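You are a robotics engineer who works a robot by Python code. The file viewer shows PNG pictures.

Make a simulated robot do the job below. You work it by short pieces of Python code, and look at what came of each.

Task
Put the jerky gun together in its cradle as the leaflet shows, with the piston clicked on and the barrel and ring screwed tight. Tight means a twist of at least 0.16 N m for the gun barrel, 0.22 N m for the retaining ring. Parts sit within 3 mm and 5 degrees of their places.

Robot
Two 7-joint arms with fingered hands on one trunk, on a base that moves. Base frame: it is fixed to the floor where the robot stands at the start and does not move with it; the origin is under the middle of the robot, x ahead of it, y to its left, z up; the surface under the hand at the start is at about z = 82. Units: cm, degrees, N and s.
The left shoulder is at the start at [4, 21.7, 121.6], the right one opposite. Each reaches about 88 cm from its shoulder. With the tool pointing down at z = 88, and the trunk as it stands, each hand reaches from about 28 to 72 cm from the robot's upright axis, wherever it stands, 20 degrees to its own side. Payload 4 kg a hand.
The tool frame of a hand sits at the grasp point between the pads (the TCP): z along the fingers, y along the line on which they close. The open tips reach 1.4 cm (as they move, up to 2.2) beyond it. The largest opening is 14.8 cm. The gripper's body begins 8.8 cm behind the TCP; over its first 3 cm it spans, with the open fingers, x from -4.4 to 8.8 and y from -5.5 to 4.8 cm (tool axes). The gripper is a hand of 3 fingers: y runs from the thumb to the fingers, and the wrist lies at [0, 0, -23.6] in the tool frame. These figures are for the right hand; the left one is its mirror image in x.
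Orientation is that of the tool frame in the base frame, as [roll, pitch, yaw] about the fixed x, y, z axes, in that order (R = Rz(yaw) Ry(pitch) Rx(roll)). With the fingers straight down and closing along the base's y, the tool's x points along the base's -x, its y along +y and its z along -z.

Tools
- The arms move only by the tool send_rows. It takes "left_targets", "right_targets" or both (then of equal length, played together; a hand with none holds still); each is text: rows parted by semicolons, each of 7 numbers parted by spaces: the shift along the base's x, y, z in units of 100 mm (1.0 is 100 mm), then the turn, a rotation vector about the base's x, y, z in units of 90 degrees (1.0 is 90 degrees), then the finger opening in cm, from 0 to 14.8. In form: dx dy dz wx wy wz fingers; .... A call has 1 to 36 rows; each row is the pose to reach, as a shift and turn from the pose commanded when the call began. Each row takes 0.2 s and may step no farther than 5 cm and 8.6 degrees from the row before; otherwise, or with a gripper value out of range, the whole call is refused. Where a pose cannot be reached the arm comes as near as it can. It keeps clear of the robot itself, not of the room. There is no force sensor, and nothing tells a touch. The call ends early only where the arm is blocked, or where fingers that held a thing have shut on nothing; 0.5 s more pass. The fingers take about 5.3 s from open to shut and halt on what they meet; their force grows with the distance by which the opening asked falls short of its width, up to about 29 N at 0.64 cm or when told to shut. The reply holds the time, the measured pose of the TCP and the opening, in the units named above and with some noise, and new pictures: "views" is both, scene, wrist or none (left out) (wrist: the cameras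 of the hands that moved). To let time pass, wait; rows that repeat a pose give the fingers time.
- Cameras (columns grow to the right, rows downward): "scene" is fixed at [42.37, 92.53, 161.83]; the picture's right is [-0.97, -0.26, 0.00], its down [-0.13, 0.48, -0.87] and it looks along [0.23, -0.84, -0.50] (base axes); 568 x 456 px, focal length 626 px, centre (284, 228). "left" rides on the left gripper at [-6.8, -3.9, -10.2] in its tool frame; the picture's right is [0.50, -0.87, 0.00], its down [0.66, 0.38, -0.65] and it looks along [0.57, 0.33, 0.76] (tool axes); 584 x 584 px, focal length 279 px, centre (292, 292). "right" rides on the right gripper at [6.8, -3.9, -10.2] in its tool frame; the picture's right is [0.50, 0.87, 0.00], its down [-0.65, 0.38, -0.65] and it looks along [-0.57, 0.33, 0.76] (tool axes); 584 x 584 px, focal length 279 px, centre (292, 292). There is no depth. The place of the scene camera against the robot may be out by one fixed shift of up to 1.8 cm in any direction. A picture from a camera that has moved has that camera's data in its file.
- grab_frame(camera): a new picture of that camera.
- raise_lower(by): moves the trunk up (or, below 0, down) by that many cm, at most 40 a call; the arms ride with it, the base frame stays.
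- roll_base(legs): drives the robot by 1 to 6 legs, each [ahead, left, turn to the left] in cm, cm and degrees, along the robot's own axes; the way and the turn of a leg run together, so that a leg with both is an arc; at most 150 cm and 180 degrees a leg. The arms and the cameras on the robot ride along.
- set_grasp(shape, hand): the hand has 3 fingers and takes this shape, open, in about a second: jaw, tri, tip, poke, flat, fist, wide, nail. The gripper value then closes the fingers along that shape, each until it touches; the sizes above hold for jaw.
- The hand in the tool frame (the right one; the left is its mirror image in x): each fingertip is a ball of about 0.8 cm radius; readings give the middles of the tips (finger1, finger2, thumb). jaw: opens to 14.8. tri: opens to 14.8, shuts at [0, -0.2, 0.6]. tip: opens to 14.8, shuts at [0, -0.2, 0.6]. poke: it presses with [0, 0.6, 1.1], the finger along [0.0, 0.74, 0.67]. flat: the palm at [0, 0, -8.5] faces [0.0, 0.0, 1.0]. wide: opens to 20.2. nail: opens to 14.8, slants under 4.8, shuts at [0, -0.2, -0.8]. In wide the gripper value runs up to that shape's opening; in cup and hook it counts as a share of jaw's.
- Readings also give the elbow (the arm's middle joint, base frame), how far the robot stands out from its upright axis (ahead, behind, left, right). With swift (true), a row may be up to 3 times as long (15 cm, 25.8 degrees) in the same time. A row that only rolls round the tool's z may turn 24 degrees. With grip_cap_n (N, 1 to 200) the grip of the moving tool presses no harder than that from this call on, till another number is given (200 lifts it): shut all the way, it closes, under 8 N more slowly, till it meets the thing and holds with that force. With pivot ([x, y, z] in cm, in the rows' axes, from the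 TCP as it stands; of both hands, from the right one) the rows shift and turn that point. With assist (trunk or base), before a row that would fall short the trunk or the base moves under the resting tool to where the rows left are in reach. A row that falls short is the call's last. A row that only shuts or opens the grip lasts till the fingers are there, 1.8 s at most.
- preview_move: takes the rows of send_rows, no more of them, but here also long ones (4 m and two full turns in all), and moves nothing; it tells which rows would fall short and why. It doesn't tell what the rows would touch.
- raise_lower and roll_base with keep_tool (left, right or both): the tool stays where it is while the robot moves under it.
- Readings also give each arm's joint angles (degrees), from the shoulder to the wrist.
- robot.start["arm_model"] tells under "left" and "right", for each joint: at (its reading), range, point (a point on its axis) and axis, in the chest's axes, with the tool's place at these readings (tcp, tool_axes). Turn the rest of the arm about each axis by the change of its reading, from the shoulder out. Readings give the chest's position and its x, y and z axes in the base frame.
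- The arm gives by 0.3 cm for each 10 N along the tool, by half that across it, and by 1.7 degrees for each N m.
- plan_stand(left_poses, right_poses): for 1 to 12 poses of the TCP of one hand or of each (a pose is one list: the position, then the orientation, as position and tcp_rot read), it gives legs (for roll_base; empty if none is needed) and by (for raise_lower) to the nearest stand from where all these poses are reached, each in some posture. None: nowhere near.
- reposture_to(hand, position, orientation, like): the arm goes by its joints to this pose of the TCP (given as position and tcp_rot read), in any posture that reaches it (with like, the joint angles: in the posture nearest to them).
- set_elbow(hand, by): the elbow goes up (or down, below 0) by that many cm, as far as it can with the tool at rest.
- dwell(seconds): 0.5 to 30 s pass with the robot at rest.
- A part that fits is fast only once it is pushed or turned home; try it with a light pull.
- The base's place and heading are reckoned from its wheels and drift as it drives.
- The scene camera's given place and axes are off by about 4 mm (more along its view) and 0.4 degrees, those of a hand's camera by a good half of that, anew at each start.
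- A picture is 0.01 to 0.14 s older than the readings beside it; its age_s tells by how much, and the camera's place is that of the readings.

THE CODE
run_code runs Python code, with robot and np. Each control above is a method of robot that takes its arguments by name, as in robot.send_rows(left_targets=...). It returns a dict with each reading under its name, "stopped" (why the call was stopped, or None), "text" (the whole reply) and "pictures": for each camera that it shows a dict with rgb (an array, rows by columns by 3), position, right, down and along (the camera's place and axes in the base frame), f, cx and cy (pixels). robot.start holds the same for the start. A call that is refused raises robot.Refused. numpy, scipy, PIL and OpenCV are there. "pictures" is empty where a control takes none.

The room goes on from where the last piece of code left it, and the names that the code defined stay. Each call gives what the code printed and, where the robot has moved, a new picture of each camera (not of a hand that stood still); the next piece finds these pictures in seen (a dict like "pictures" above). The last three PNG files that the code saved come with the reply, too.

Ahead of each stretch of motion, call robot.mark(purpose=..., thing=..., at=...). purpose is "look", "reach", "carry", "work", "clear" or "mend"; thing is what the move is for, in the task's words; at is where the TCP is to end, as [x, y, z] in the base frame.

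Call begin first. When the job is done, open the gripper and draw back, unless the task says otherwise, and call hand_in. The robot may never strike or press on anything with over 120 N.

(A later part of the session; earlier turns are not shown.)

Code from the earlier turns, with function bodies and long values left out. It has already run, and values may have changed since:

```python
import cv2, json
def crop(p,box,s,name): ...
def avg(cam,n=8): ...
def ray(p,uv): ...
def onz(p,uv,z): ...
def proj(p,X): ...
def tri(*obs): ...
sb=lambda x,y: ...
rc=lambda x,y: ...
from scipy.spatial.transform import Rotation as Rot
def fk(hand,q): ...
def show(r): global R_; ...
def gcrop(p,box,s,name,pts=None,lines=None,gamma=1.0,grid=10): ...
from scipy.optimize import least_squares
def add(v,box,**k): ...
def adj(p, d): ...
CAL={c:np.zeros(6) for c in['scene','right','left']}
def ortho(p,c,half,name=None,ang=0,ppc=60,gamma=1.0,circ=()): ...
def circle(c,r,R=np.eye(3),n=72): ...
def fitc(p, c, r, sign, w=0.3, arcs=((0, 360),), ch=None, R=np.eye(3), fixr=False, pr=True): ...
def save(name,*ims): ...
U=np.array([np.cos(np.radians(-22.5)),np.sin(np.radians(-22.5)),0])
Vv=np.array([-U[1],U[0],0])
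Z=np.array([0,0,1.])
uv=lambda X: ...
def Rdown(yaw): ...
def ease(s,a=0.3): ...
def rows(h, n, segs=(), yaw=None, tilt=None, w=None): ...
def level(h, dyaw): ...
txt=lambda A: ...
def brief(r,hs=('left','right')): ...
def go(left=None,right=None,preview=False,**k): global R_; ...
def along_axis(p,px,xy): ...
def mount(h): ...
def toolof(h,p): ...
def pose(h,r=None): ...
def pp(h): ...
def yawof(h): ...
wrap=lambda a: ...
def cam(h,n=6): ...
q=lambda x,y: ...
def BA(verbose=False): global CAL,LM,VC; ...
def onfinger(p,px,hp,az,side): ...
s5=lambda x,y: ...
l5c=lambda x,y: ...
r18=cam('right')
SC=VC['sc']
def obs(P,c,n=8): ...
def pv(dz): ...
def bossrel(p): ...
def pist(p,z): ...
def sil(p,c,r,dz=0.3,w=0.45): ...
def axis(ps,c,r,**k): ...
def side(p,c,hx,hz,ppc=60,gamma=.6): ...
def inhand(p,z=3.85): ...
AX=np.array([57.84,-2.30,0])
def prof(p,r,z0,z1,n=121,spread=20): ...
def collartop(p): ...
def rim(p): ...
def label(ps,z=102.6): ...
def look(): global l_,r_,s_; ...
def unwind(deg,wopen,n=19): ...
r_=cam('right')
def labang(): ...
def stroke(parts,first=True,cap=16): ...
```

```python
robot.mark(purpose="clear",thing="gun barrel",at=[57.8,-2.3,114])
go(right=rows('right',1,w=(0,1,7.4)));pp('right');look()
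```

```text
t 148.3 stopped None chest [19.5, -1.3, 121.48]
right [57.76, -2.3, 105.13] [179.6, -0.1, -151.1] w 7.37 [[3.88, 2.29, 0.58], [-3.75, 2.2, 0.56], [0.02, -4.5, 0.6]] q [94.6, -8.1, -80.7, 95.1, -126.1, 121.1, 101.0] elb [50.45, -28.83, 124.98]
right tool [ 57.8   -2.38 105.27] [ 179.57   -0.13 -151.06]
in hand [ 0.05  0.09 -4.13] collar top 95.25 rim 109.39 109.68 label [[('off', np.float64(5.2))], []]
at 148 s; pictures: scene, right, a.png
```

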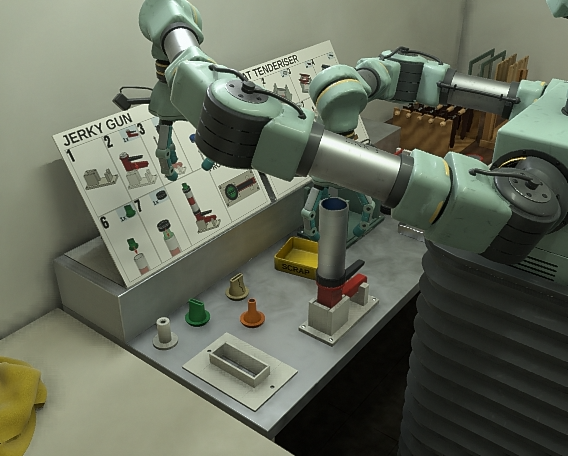

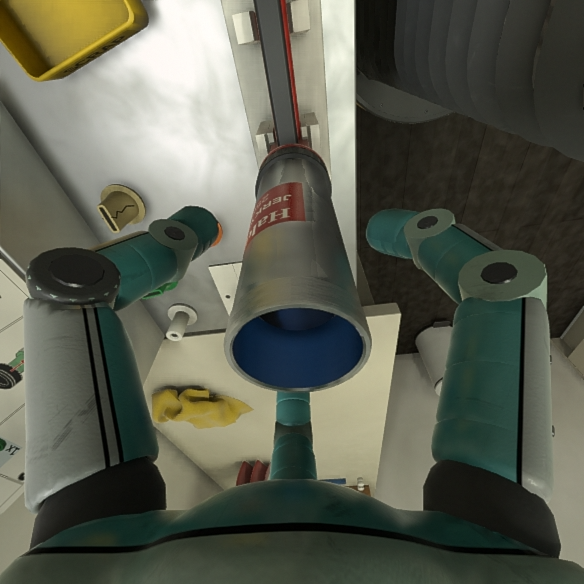

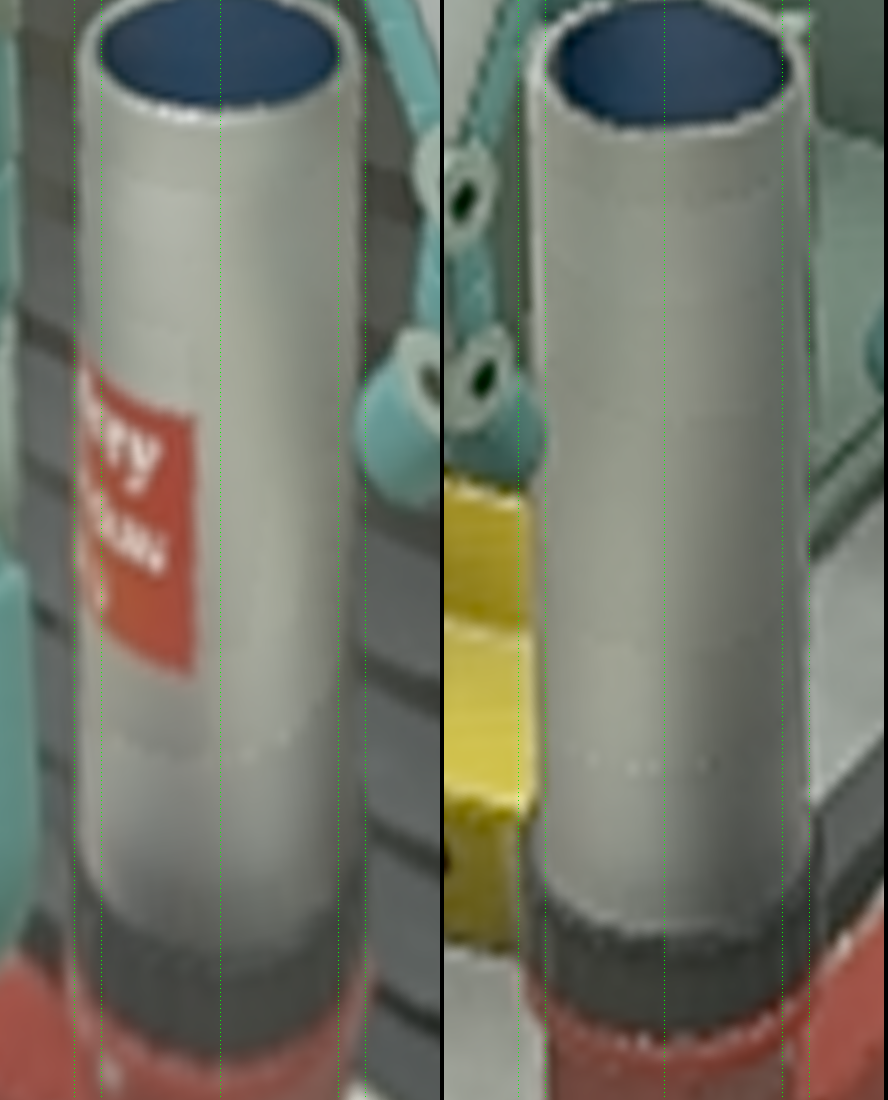

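```python
lN=adj(avg('left'),CAL['left']);g0=LM['gn'];print('gn',g0)
for p in[VC['l16'],VC['l2'],VC['l1']]:
    cn,rn=fitc(p,[g0[0],g0[1],82.95],2.35,1,w=.35,ch=[1,0,0],arcs=((-100,100),))
L=[circle(cn,2.35),circle(cn,1.7),circle(cn+1.0*Z,1.6),circle(cn-.7*Z,2.1)]
save('a.png',ortho(l_,g0,3,ppc=80),gcrop(SC,(180,293,214,331),14,None,gamma=.6),gcrop(SC,(220,268,254,306),14,None,gamma=.7))
# the leaflet's view from above, rectified
def plane(p,o,e1,e2,w,h,ppc):
    xs=(np.arange(int(w*ppc)))/ppc;ys=h-(np.arange(int(h*ppc)))/ppc
    u=(proj(p,o+xs[None,:,None]*e1+ys[:,None,None]*e2)-.5).astype(np.float32)
    return np.clip(cv2.remap((255*(np.clip(p['rgb'],0,255)/255)**.7).astype(np.float32),u[...,0],u[...,1],cv2.INTER_CUBIC),0,255).astype(np.uint8)
e2=0.5*U+0.866*Z
save('b.png',plane(VC['r1'],81.86*U+19*Vv+93.3*Z,-Vv,e2,16,16,40),plane(l_,81.86*U+32*Vv+93.3*Z,-Vv,e2,14,16,40))
q=lambda x,y:(x/3.5,y/3.5)
X=tri((VC['r1'],q(843,478)),(VC['r8'],(484,159)));print('tray corner',X,uv(X[0]),uv(onz(VC['r8'],(447,0),X[0][2])))
print('rack near corner',uv(onz(VC['r1'],q(343,183),82.3)))
fitc(r18,LM['rng']+.2*Z,1.9,-1,w=.4,arcs=((-20,120),))
```

```text
gn [83.08308864  2.4384326  86.61995097]
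  circle [83.137  2.509 82.95 ] r 2.464 med err 0.008 n 100
  circle [83.084  2.495 82.95 ] r 2.472 med err 0.014 n 100
  circle [83.007  2.501 82.95 ] r 2.501 med err 0.016 n 87
tray corner (array([ 48.56, -42.26,  84.6 ]), [0.08, 0.08]) [ 61.04 -20.46  84.6 ] [ 60.99 -32.67  84.6 ]
rack near corner [ 61.83 -37.16  82.3 ]
  circle [ 52.019 -53.139  84.023] r 1.753 med err 0.061 n 70
at 148 s; pictures: a.png, b.png
```

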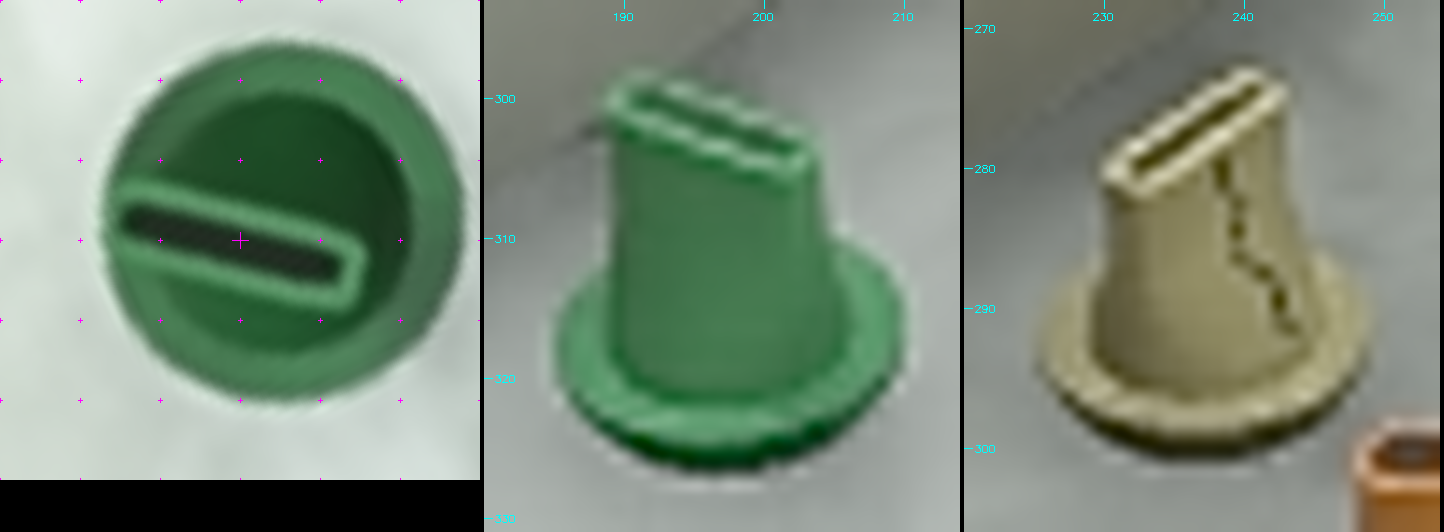

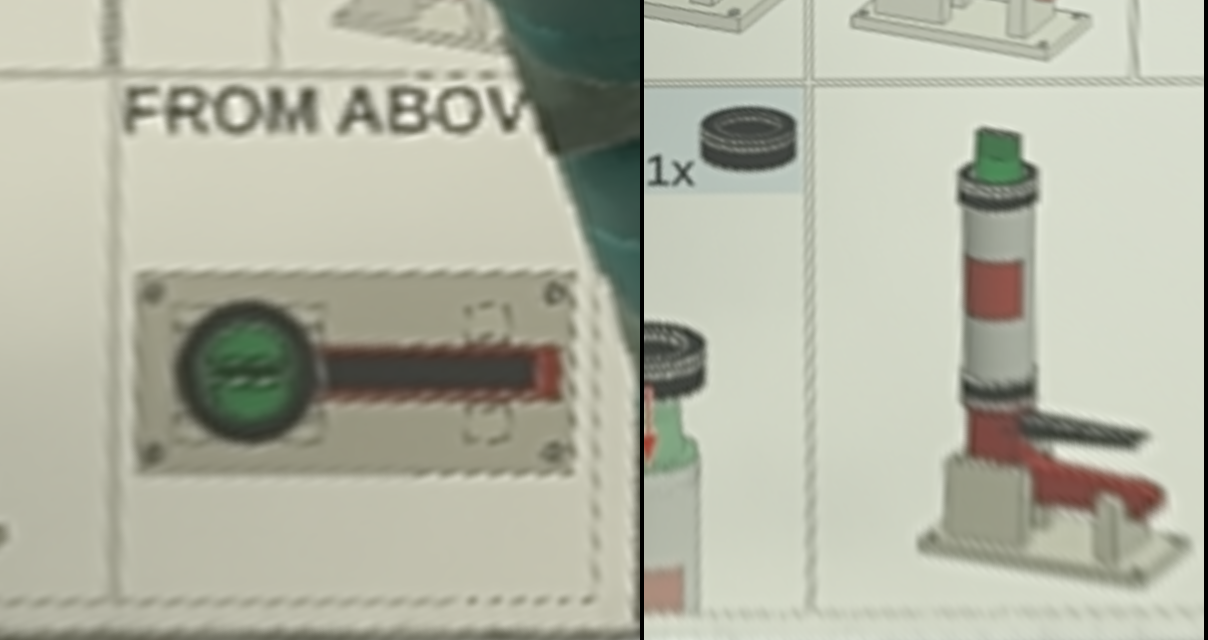

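```python
BT,rb=fitc(r_,AX+109.4*Z,2.25,1,w=.3)
pr,_=pose('right');pl,_=pose('left')
tl=np.array([83.1,2.5,89.0]);dl=wrap(-52.5-yawof('left'))
tr=np.array([51.85,-53.5,100.0]);dr=wrap(97.5+150-yawof('right'))
n=33
B=rows('left',n,[(8,n,(tl-pl))],yaw=(8,25,dl),tilt=level('left',dl))
A=rows('right',n,[(0,7,8.5*Z),(5,28,(tr-pr)*[1,1,0]),(21,n,(tr[2]-pr[2]-8.5)*Z)],yaw=(6,26,dr),tilt=level('right',dr))
go(left=B,right=A,preview=True)
robot.mark(purpose="reach",thing="green nozzle",at=[83.1,2.5,83.7])
go(left=B,right=A);pp('left');pp('right')
l40=cam('left');r40=cam('right');sc40=obs(SC,'scene')
cn,rn=fitc(l40,[83.1,2.5,82.95],2.48,1,w=.4,ch=[1,0,0],arcs=((-20,215),))
save('a.png',ortho(l40,[cn[0],cn[1],86.62],3,ppc=80,ang=-13.4),gcrop(sc40,(150,225,250,335),7,None,gamma=.7))
```

```text
circle [ 57.743  -2.331 109.4  ] r 2.248 med err 0.006 n 159
every row is in reach
left fingertips at the last pose, as now bent (base frame): [[79.5, 3.6, 88.6], [83.4, -1.5, 88.6], [85.9, 4.6, 88.6]]
right fingertips at the last pose, as now bent (base frame): [[48.3, -56.0, 99.3], [51.3, -49.0, 99.3], [56.0, -55.1, 99.3]]
t 156.1 stopped None chest [19.17, -1.63, 121.53]
left [82.85, 2.39, 89.25] [-179.9, 0.3, -52.5] w 5.9 [[-3.15, 1.91, 0.58], [3.32, 1.87, 0.62], [0.02, -3.79, 0.59]] q [73.6, 38.7, -76.4, 77.1, -138.8, 110.0, 61.4] elb [65.84, 24.92, 113.63]
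right [52.0, -53.41, 99.88] [-179.8, 0.1, -112.6] w 7.4 [[3.95, 2.3, 0.61], [-3.75, 2.2, 0.56], [0.02, -4.5, 0.6]] q [98.1, 56.8, -98.1, 96.2, -119.8, 106.5, 5.2] elb [23.93, -58.19, 124.07]
left tool [82.87  2.55 89.22] [-179.97    0.41  -52.5 ]
right tool [ 51.86 -53.68  99.79] [-179.87    0.1  -112.67]
  circle [83.257  2.779 82.95 ] r 2.5 med err 0.012 n 110
at 156 s; pictures: scene, right, left, a.png
```

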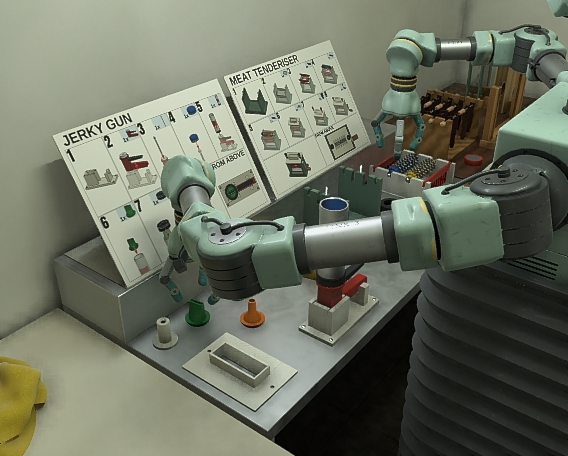

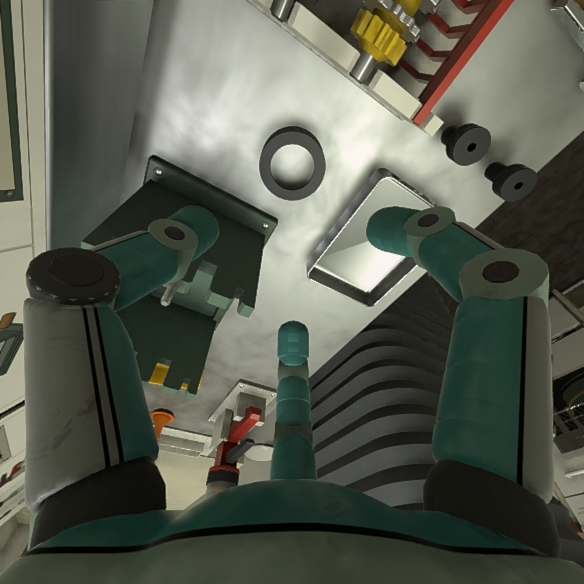

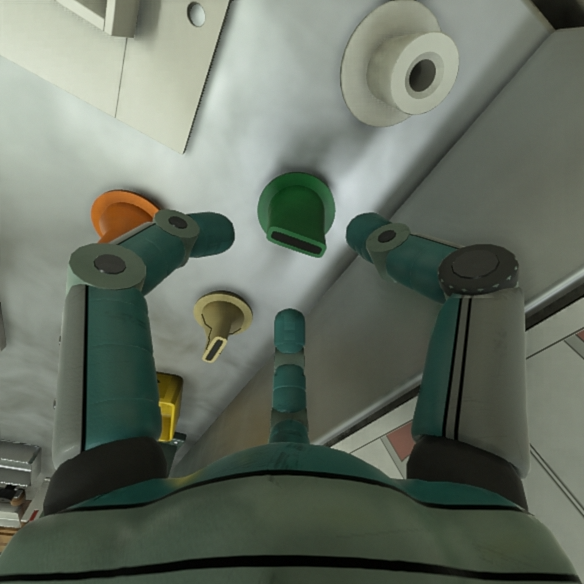

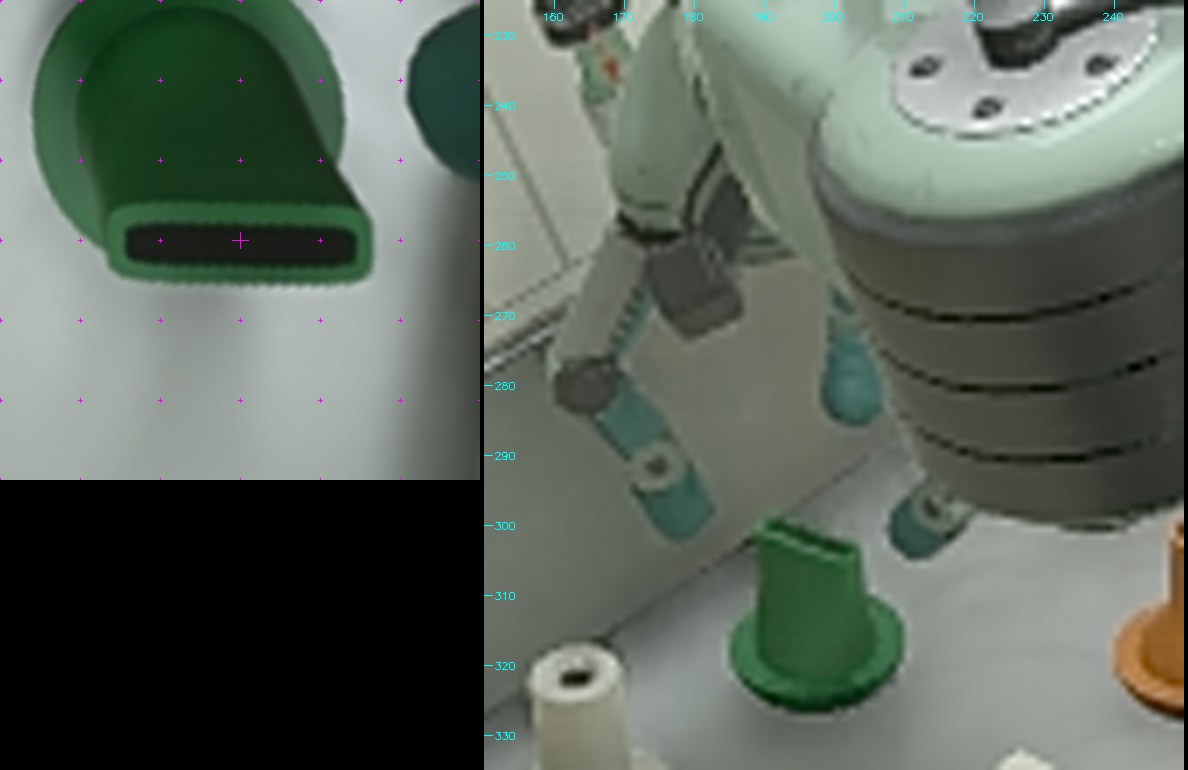

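```python
def balls(h,p,w,r=0.82):
    t,R=pose(h);out=[]
    for az in(30,150,270):
        X=t+R.apply([(w/2+.8)*np.cos(np.radians(az)),(w/2+.8)*np.sin(np.radians(az)),0.58]);d=X-p['position'];d/=np.linalg.norm(d)
        a=np.cross(d,Z);a/=np.linalg.norm(a);out.append(circle(X,r,np.array([a,np.cross(d,a),d]).T))
    out.append(np.array([t+3*Z,t-12*Z]));return out
save('a.png',gcrop(l40,(180,160,400,350),5,None,lines=balls('left',l40,5.95),gamma=.7))
save('b.png',gcrop(r40,(160,120,430,360),4,None,lines=balls('right',r40,7.4),gamma=.7))
```

```text
at 156 s; pictures: a.png, b.png
```

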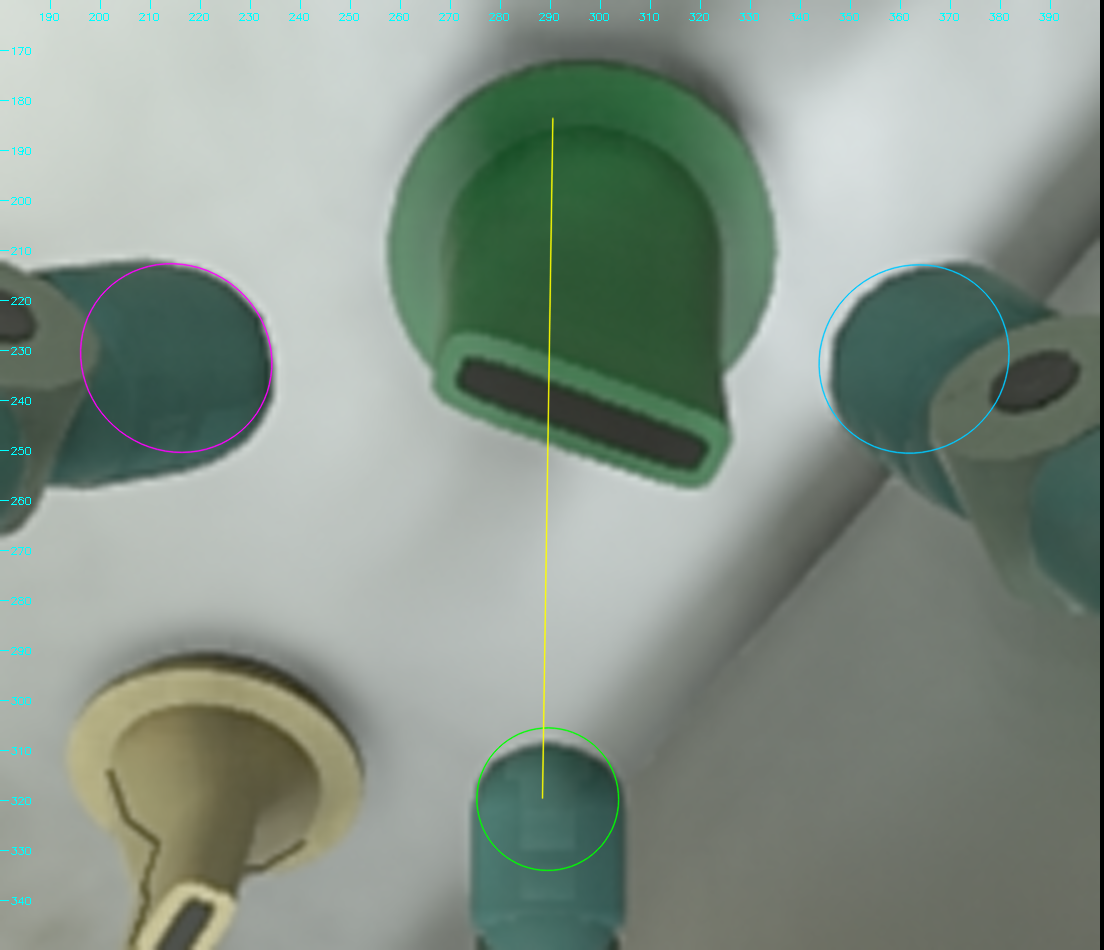

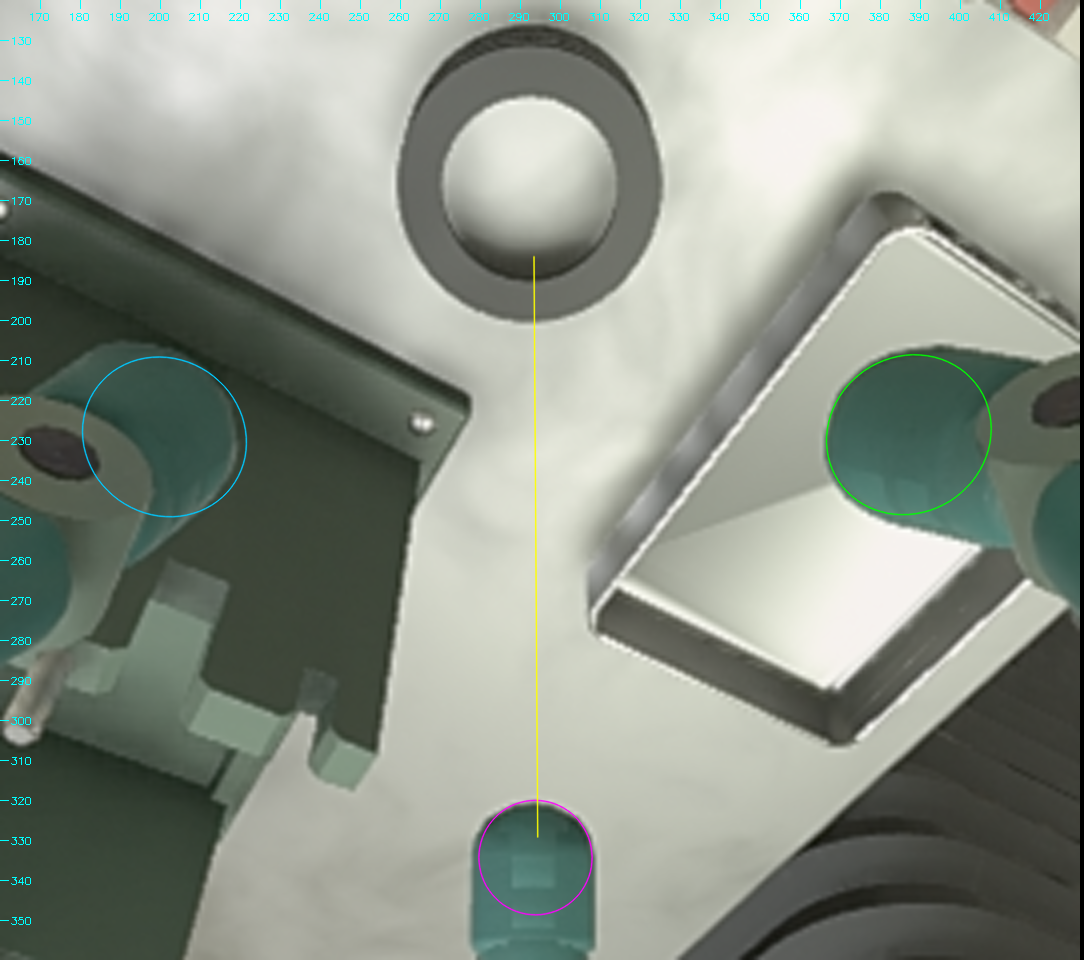

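```python
go(left=rows('left',9,[(0,3,[0.37,0.27,0]),(0,9,(83.62-89.23)*Z)],tilt=0.7*level('left',0)));pp('left')
l41=cam('left')
cn,rn=fitc(l41,[83.2,2.7,82.95],2.48,1,w=.4,ch=[1,-.6,0],arcs=((-10,205),));print(cn-pose('left')[0])
save('a.png',gcrop(l41,(180,180,400,370),4,None,lines=balls('left',l41,5.95),gamma=.6),gcrop(obs(SC,'scene'),(165,280,230,340),7,None,gamma=.7))
```

```text
t 158.3 stopped None chest [19.18, -1.63, 121.53]
left [83.39, 2.48, 83.65] [-179.7, -0.2, -52.6] w 5.9 [[-3.15, 1.91, 0.58], [3.32, 1.87, 0.62], [0.02, -3.79, 0.59]] q [67.7, 36.9, -75.4, 72.4, -139.6, 102.7, 62.0] elb [65.28, 24.13, 110.5]
left tool [83.29  2.6  83.57] [-179.75   -0.15  -52.5 ]
  circle [83.164  2.613 82.95 ] r 2.502 med err 0.019 n 108
[-0.13059213  0.00988589 -0.6209044 ]
at 158 s; pictures: scene, left, a.png
```

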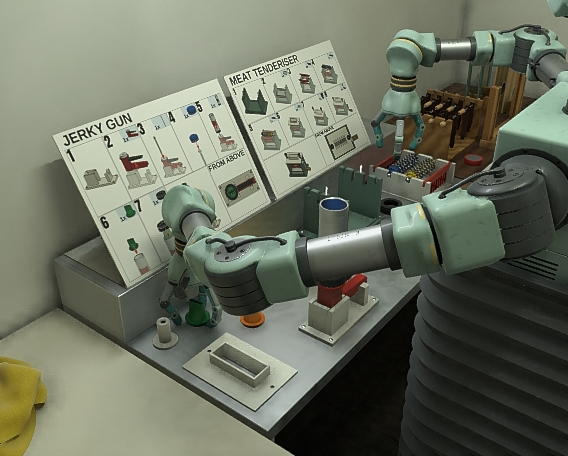

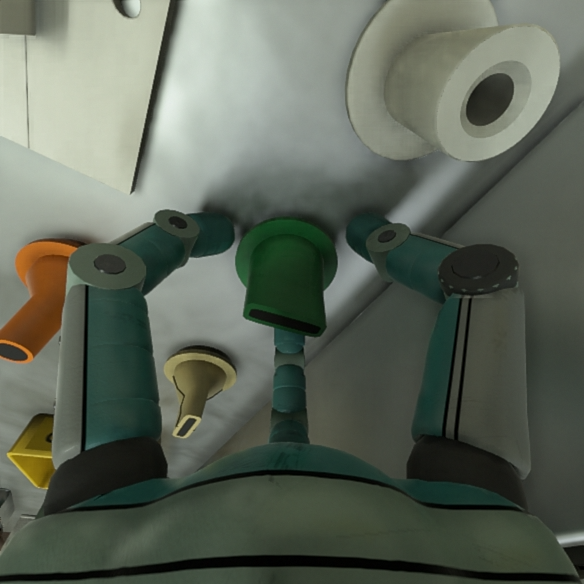

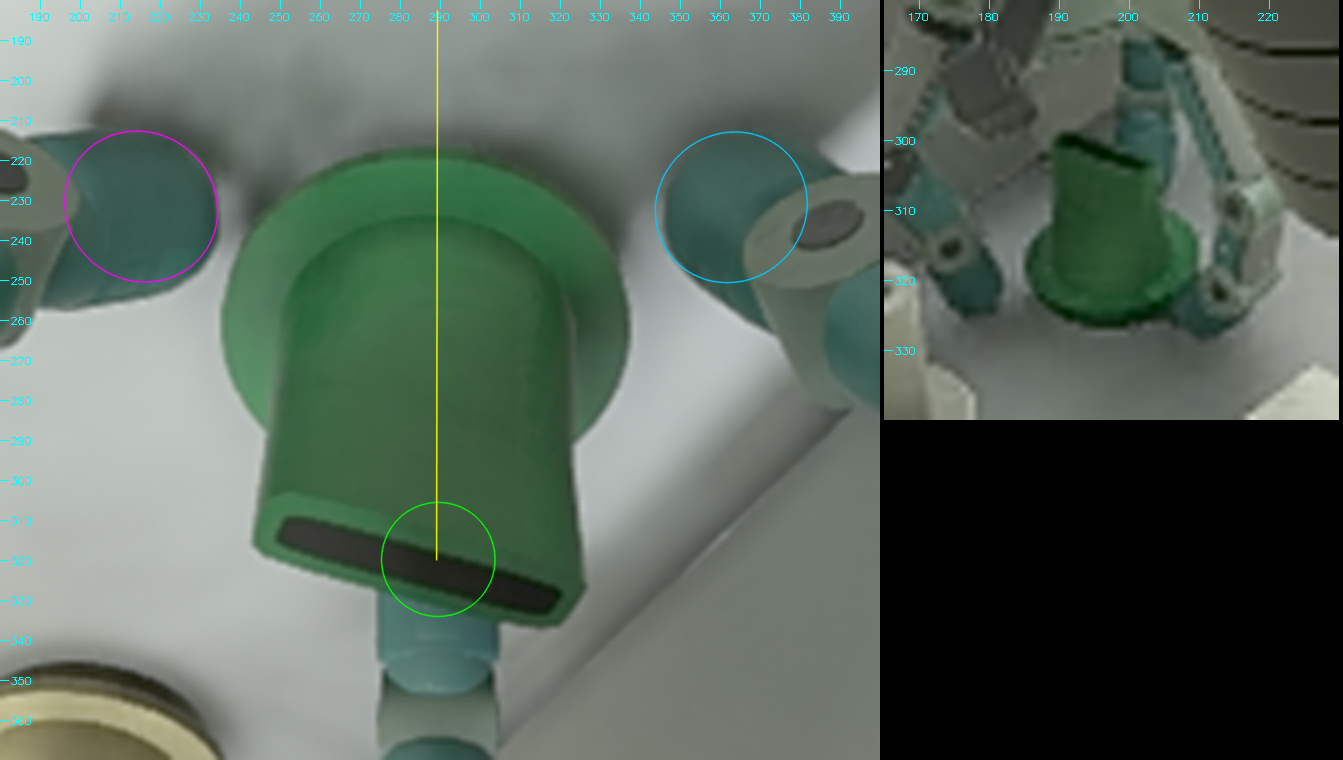

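```python
go(left=rows('left',2,w=(0,1,3.9)),grip_cap_n=10);pp('left')
def nozzle(p,name='a.png',ang=-13.4,extra=()):
    t,R=pose('left');a=np.degrees(np.arctan2(*(np.array(p['position'])-t)[1::-1]))
    c,r=fitc(p,t-0.55*Z,2.48,1,w=.3,ch=[1,-.8,0],arcs=((a-108,a-80),(a-40,a+40),(a+80,a+108)))
    c=p['position']+(c-p['position'])*2.48/r;print('flange from tool',(c-t).round(2),R.inv().apply(c-t).round(2))
    save(name,gcrop(p,(200,150,380,350),3.5,None,gamma=.6),ortho(p,c+3.62*Z,3,ppc=70,ang=ang,gamma=.5),*extra);return c
l42=cam('left');nozzle(l42)
```

```text
t 159.6 stopped None chest [19.17, -1.63, 121.53]
left [83.37, 2.48, 83.6] [-179.7, -0.2, -52.6] w 4.55 [[-2.52, 1.48, 0.5], [2.62, 1.62, 0.61], [0.05, -2.98, 0.57]] q [67.7, 36.9, -75.4, 72.4, -139.6, 102.6, 62.0] elb [65.28, 24.13, 110.5]
left tool [83.28  2.59 83.52] [-179.74   -0.15  -52.49]
  circle [83.449  2.393 82.97 ] r 2.508 med err 0.01 n 68
flange from tool [ 0.16 -0.11 -0.43] [ 0.18 -0.06  0.43]
at 160 s; pictures: scene, left, a.png
```

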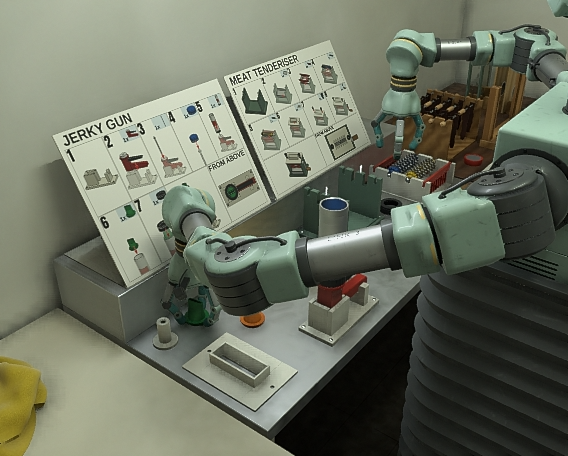

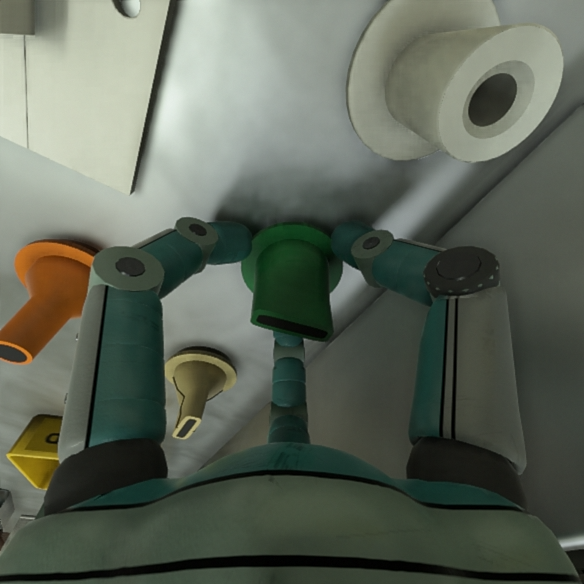

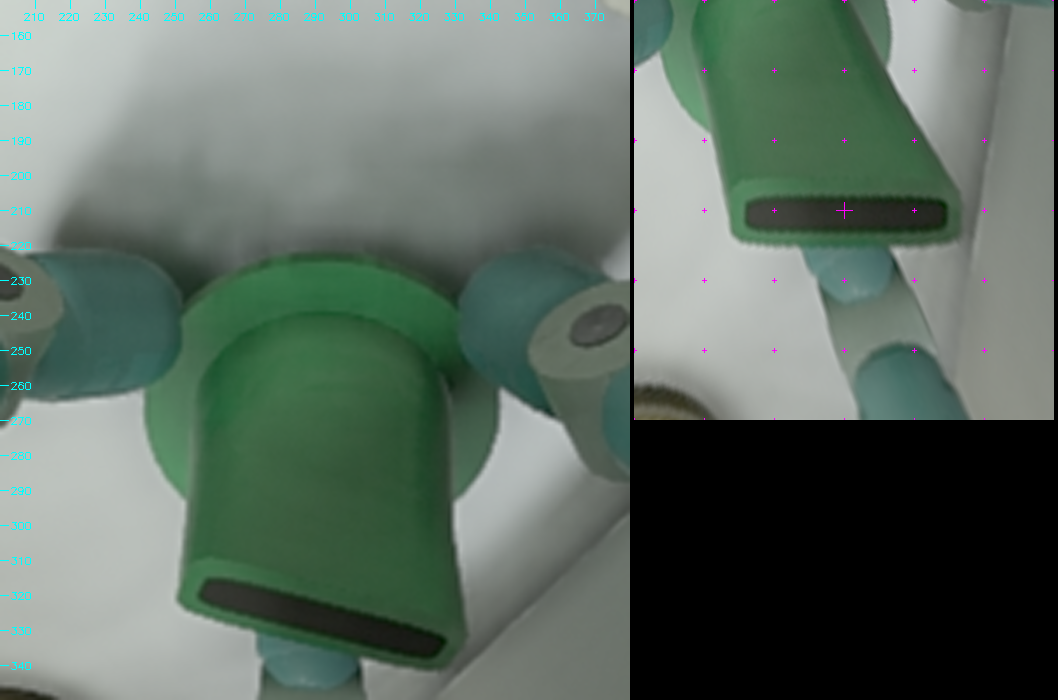

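```python
pl,Rl=pose('left');dl=-99.1
off=Rot.from_euler('z',dl,degrees=True).apply([0.16,-0.11,0])
tl=np.array([57.85,-2.25,114.2])-off
n=29
B=rows('left',n,[(0,16,(tl-pl)*Z),(8,n,(tl-pl)*[1,1,0])],yaw=(10,n,dl),tilt=level('left',dl))
go(left=B,preview=True)
robot.mark(purpose="carry",thing="green nozzle",at=[57.9,-2.2,110.1])
go(left=B);pp('left')
l43=cam('left');sc43=obs(SC,'scene')
cn=nozzle(l43,ang=67.5,extra=[gcrop(sc43,(305,170,365,260),6,None,gamma=.6)])
bt,rb=fitc(l43,[57.85,-2.25,109.4],2.25,1,w=.4,ch=[1,0,0],arcs=((-65,62),))
bt2=l43['position']+(bt-l43['position'])*2.245/rb;print('rim',bt2,'nozzle',cn)
```

```text
every row is in reach
left fingertips at the last pose, as now bent (base frame): [[59.5, 0.3, 113.7], [54.9, -2.0, 113.6], [59.4, -4.8, 113.6]]
t 165.9 stopped None chest [19.12, -1.65, 121.52]
left [57.89, -2.17, 114.29] [179.8, 0.0, -151.4] w 4.53 [[-2.58, 1.43, 0.6], [2.6, 1.49, 0.63], [-0.01, -3.18, 0.61]] q [105.7, 36.6, -75.0, 123.1, -112.0, 129.1, 5.8] elb [65.83, 23.73, 130.79]
left tool [ 58.08  -2.19 114.2 ] [ 179.71   -0.02 -151.37]
  circle [ 57.897  -2.34  113.652] r 2.572 med err 0.03 n 68
flange from tool [ 0.11 -0.16 -0.15] [-0.02 -0.19  0.15]
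  circle [ 58.058  -2.274 109.4  ] r 2.093 med err 0.022 n 64
rim [ 57.47342851  -2.25609113 108.28837731] nozzle [ 58.19072551  -2.34696493 114.04813219]
at 166 s; pictures: scene, left, a.png
```

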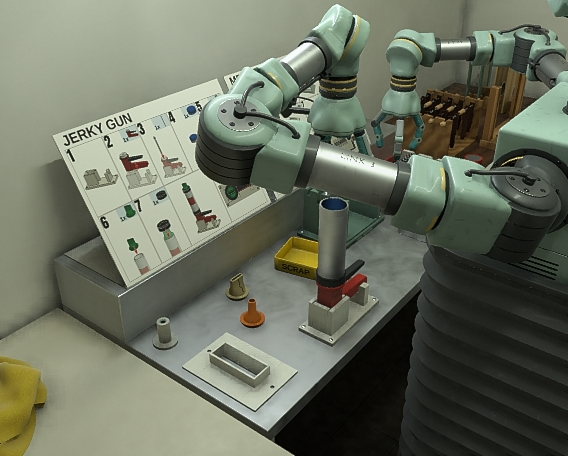

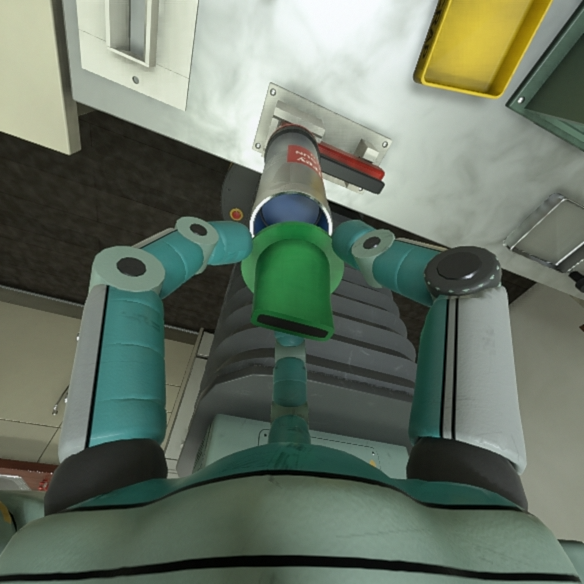

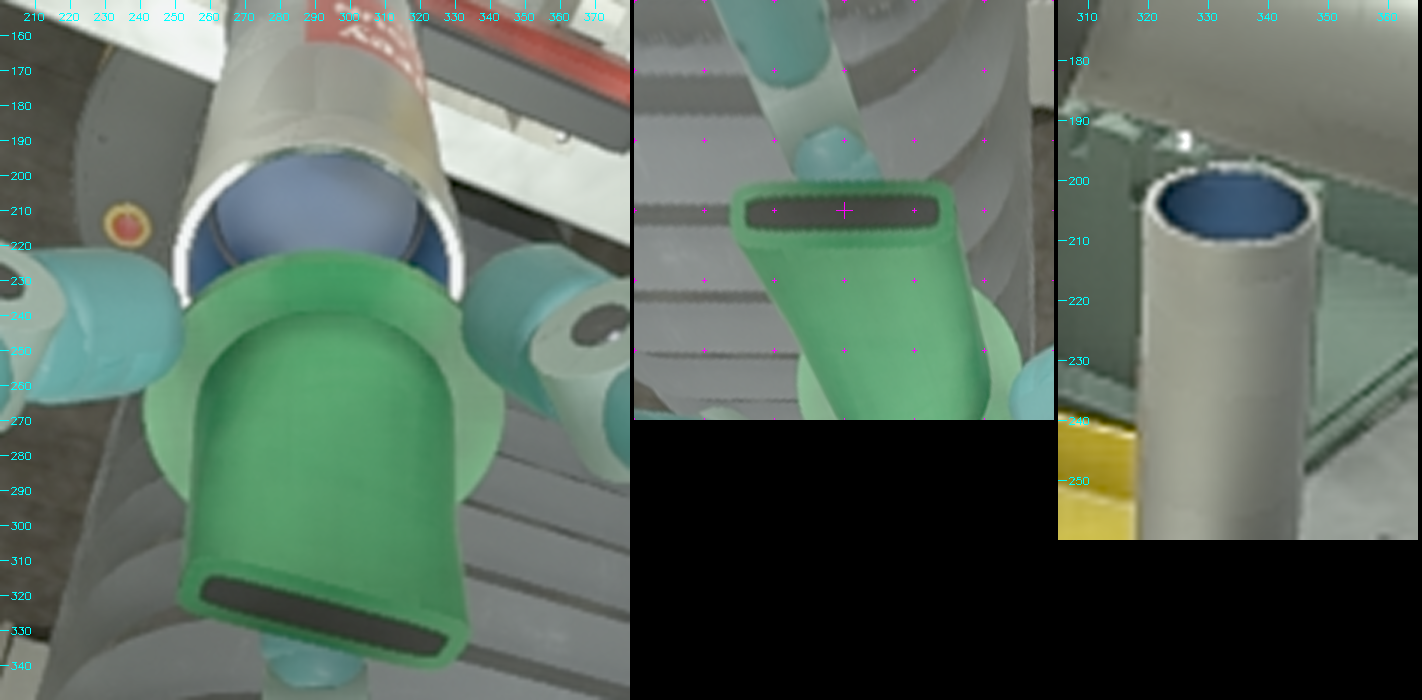

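```python
def ext(p,c,r,l,rr,t):
    def f(x):
        u=proj(p,circle(x,r,n=360));return [u[:,0].min()-l,u[:,0].max()-rr,u[:,1].min()-t]
    return least_squares(f,np.array(c,float)).x.round(2)
a1=ext(l43,[57.9,-2.2,109.4],2.36,251.6,330.6,192.2);a2=ext(l43,[57.9,-2.2,113.7],2.48,240.8,343.8,224.2)
print(a1,a2,pose('left')[0].round(2))
print(ext(l42,[83.3,2.5,83],2.48,241.2,342.6,224.8)-[83.28,2.59,83.52])
fitc(sc43,[57.8,-2.3,109.45],2.25,1,w=.3,ch=[1,0,0])
gcrop(l43,(230,175,355,300),8,'a.png',gamma=.7,lines=[circle(a1,2.245),circle(a1,2.47),circle(a2,2.48),circle(a2,1.8)])
```

```text
[ 57.86  -2.26 109.71] [ 57.99  -2.34 113.86] [ 58.08  -2.19 114.2 ]
[ 0.16 -0.19 -0.51]
  circle [ 57.722  -2.103 109.45 ] r 2.221 med err 0.029 n 178
at 166 s; pictures: a.png
```

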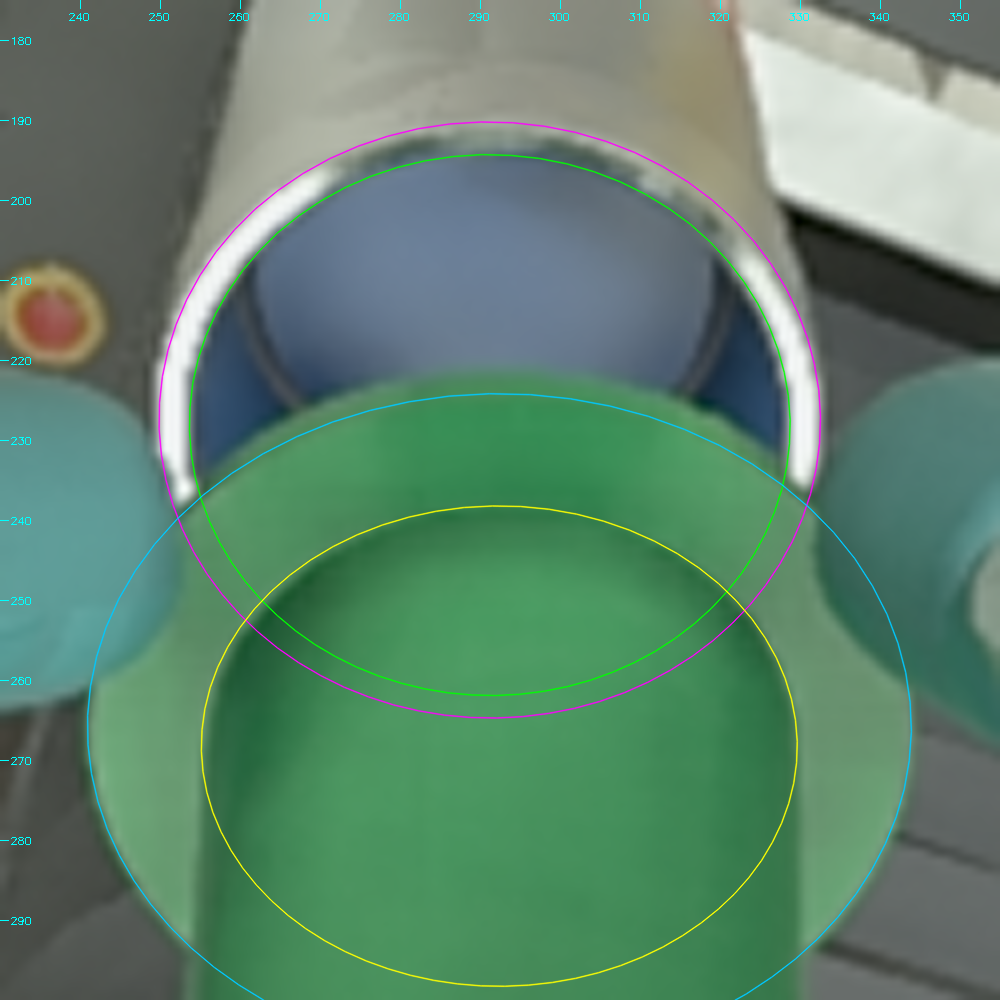

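```python
go(left=rows('left',10,[(0,3,[-0.09,0.08,0]),(0,10,-3.8*Z)],yaw=(0,5,-0.3)));pp('left')
l44=cam('left');sc44=obs(SC,'scene')
save('a.png',gcrop(l44,(220,120,365,350),4,None,gamma=.7,lines=[circle(a1+.25*Z,2.48)]),gcrop(sc44,(305,180,365,260),10,None,gamma=.6))
```

```text
t 168.4 stopped None chest [19.4, -1.57, 121.49]
left [58.0, -2.11, 110.48] [-179.8, -0.1, -151.8] w 4.54 [[-2.58, 1.43, 0.6], [2.6, 1.49, 0.63], [-0.01, -3.18, 0.61]] q [100.8, 37.5, -76.2, 126.9, -115.0, 125.4, 8.8] elb [66.54, 23.92, 128.04]
left tool [ 57.99  -2.03 110.34] [-179.94   -0.11 -151.94]
at 168 s; pictures: scene, left, a.png
```

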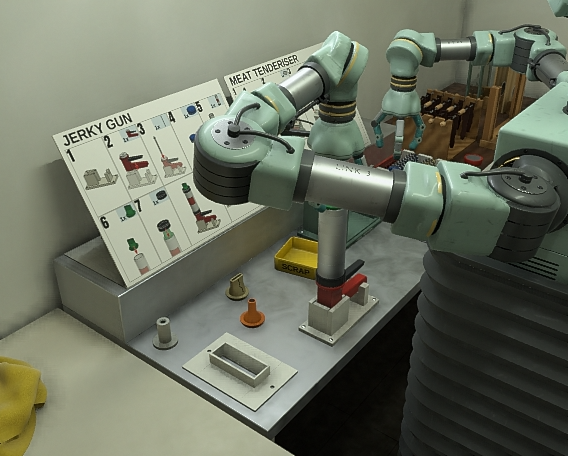

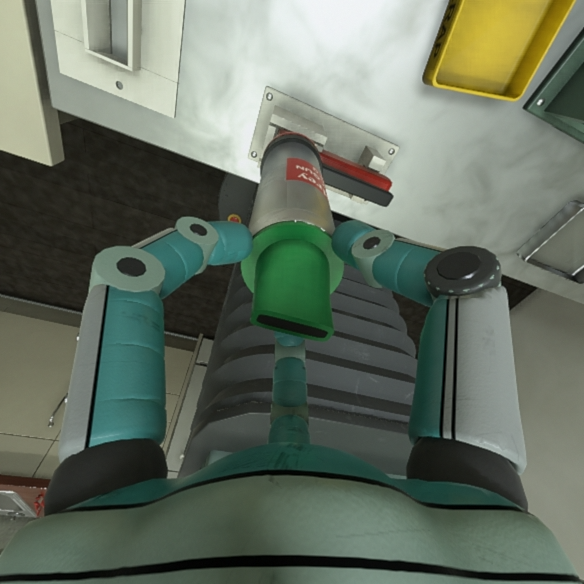

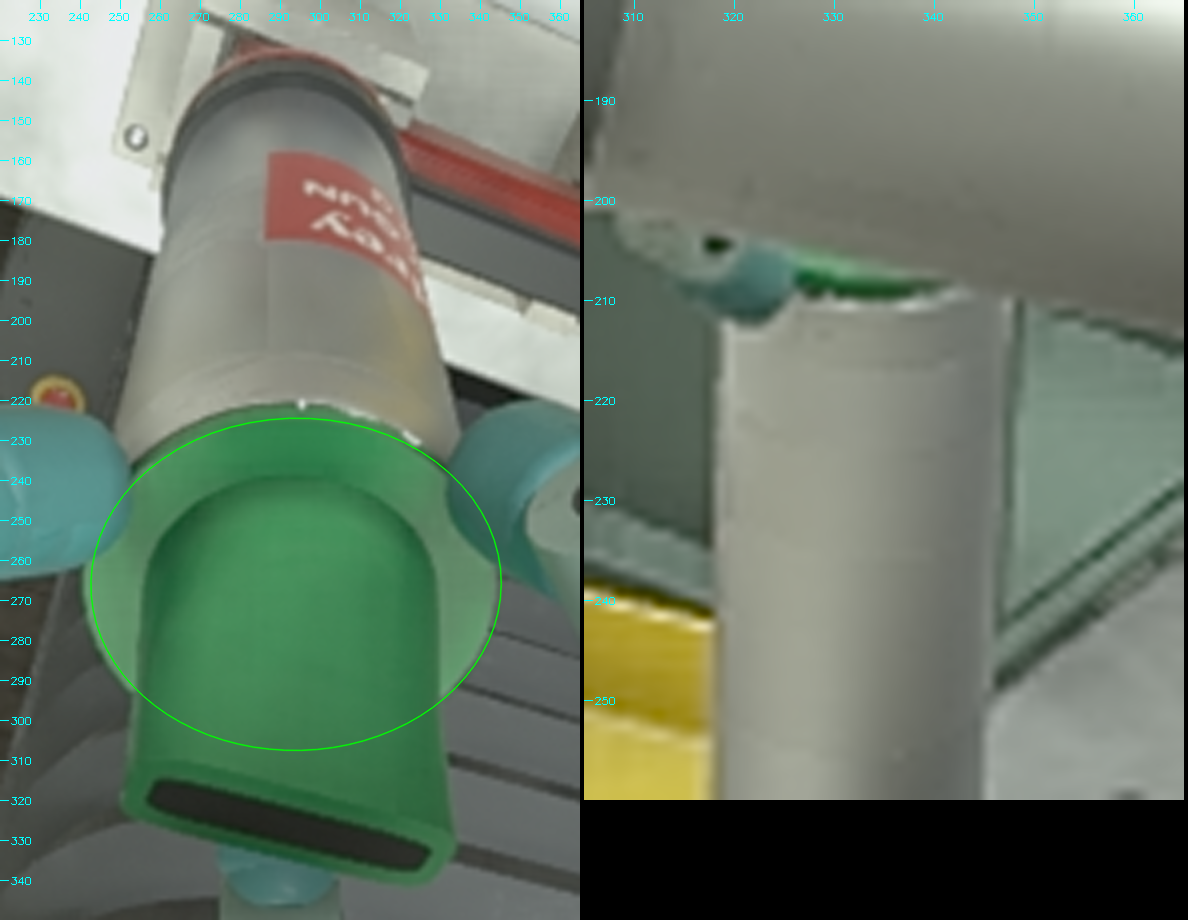

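```python
robot.mark(purpose="clear",thing="green nozzle",at=[81,4.5,119])
go(left=rows('left',2,[(0,1,np.array([0,-0.03,-0.08]))],w=(1,2,6.8)));pp('left')
l45=cam('left');r45=cam('right')
cr,rr=fitc(r45,[51.85,-53.5,84.0],1.92,-1,w=.3);fitc(r45,cr,2.94,1,w=.15,arcs=((0,190),))
pr,_=pose('right');pl,_=pose('left');print(cr-pr)
tl=np.array([81,4.5,119.0]);tr=np.array([cr[0],cr[1],88.5])
n=22
B=rows('left',n,[(0,8,(tl-pl)*Z),(6,n,(tl-pl)*[1,1,0])])
A=rows('right',n,[(8,12,(tr-pr)*[1,1,0]),(8,n,(tr-pr)*Z)],w=(8,10,7.0))
go(left=B,right=A);pp('left');pp('right')
l46=avg('left');r46=cam('right');sc46=obs(SC,'scene')
cr,rr=fitc(r46,cr,1.92,-1,w=.3,arcs=((190,365),));fitc(r46,cr,2.94,1,w=.15,arcs=((0,190),));print(cr-pose('right')[0])
save('a.png',ortho(l45,a1+3.87*Z,3,ppc=60,ang=67.5,gamma=.5),gcrop(sc46,(305,175,365,260),8,None,gamma=.6),gcrop(adj(l46,CAL['left']),(295,220,400,440),4,None,gamma=.7,pts=[LM[n] for n in['sB','sC','tFL','tNL']]))
```

```text
t 169.7 stopped None chest [19.41, -1.57, 121.49]
left [57.99, -2.33, 110.31] [-179.8, -0.1, -151.8] w 6.75 [[-3.6, 2.13, 0.54], [3.53, 2.09, 0.6], [0.01, -4.18, 0.54]] q [100.7, 37.3, -76.3, 126.7, -115.1, 125.3, 8.8] elb [66.17, 23.7, 127.86]
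left tool [ 58.04  -2.29 110.16] [-179.96    0.01 -151.92]
  circle [ 51.965 -53.562  84.   ] r 1.901 med err 0.012 n 142
  circle [ 51.952 -53.491  84.   ] r 2.923 med err 0.007 n 95
[  0.0725798   -0.0957517  -15.80112387]
t 174.8 stopped None chest [19.33, -1.44, 121.49]
left [80.95, 4.83, 119.18] [-179.8, -0.1, -151.8] w 6.77 [[-3.6, 2.13, 0.54], [3.53, 2.09, 0.6], [0.01, -4.18, 0.54]] q [118.8, 39.1, -100.8, 73.4, -117.6, 129.7, -51.6] elb [63.34, 26.11, 135.52]
right [51.87, -53.46, 88.59] [-179.8, 0.1, -112.6] w 6.97 [[3.75, 2.25, 0.56], [-3.76, 2.12, 0.62], [0.02, -4.29, 0.55]] q [83.6, 55.6, -97.3, 93.7, -122.3, 92.4, 11.3] elb [24.38, -57.82, 118.57]
left tool [ 81.1    4.82 119.17] [-179.89   -0.06 -151.89]
right tool [ 51.82 -53.53  88.56] [-179.85    0.05 -112.52]
  circle [ 51.879 -53.549  84.   ] r 1.928 med err 0.006 n 74
  circle [ 51.876 -53.544  84.   ] r 2.925 med err 0.003 n 95
[ 0.06060471 -0.02059009 -4.55620973]
at 175 s; pictures: scene, right, left, a.png
```

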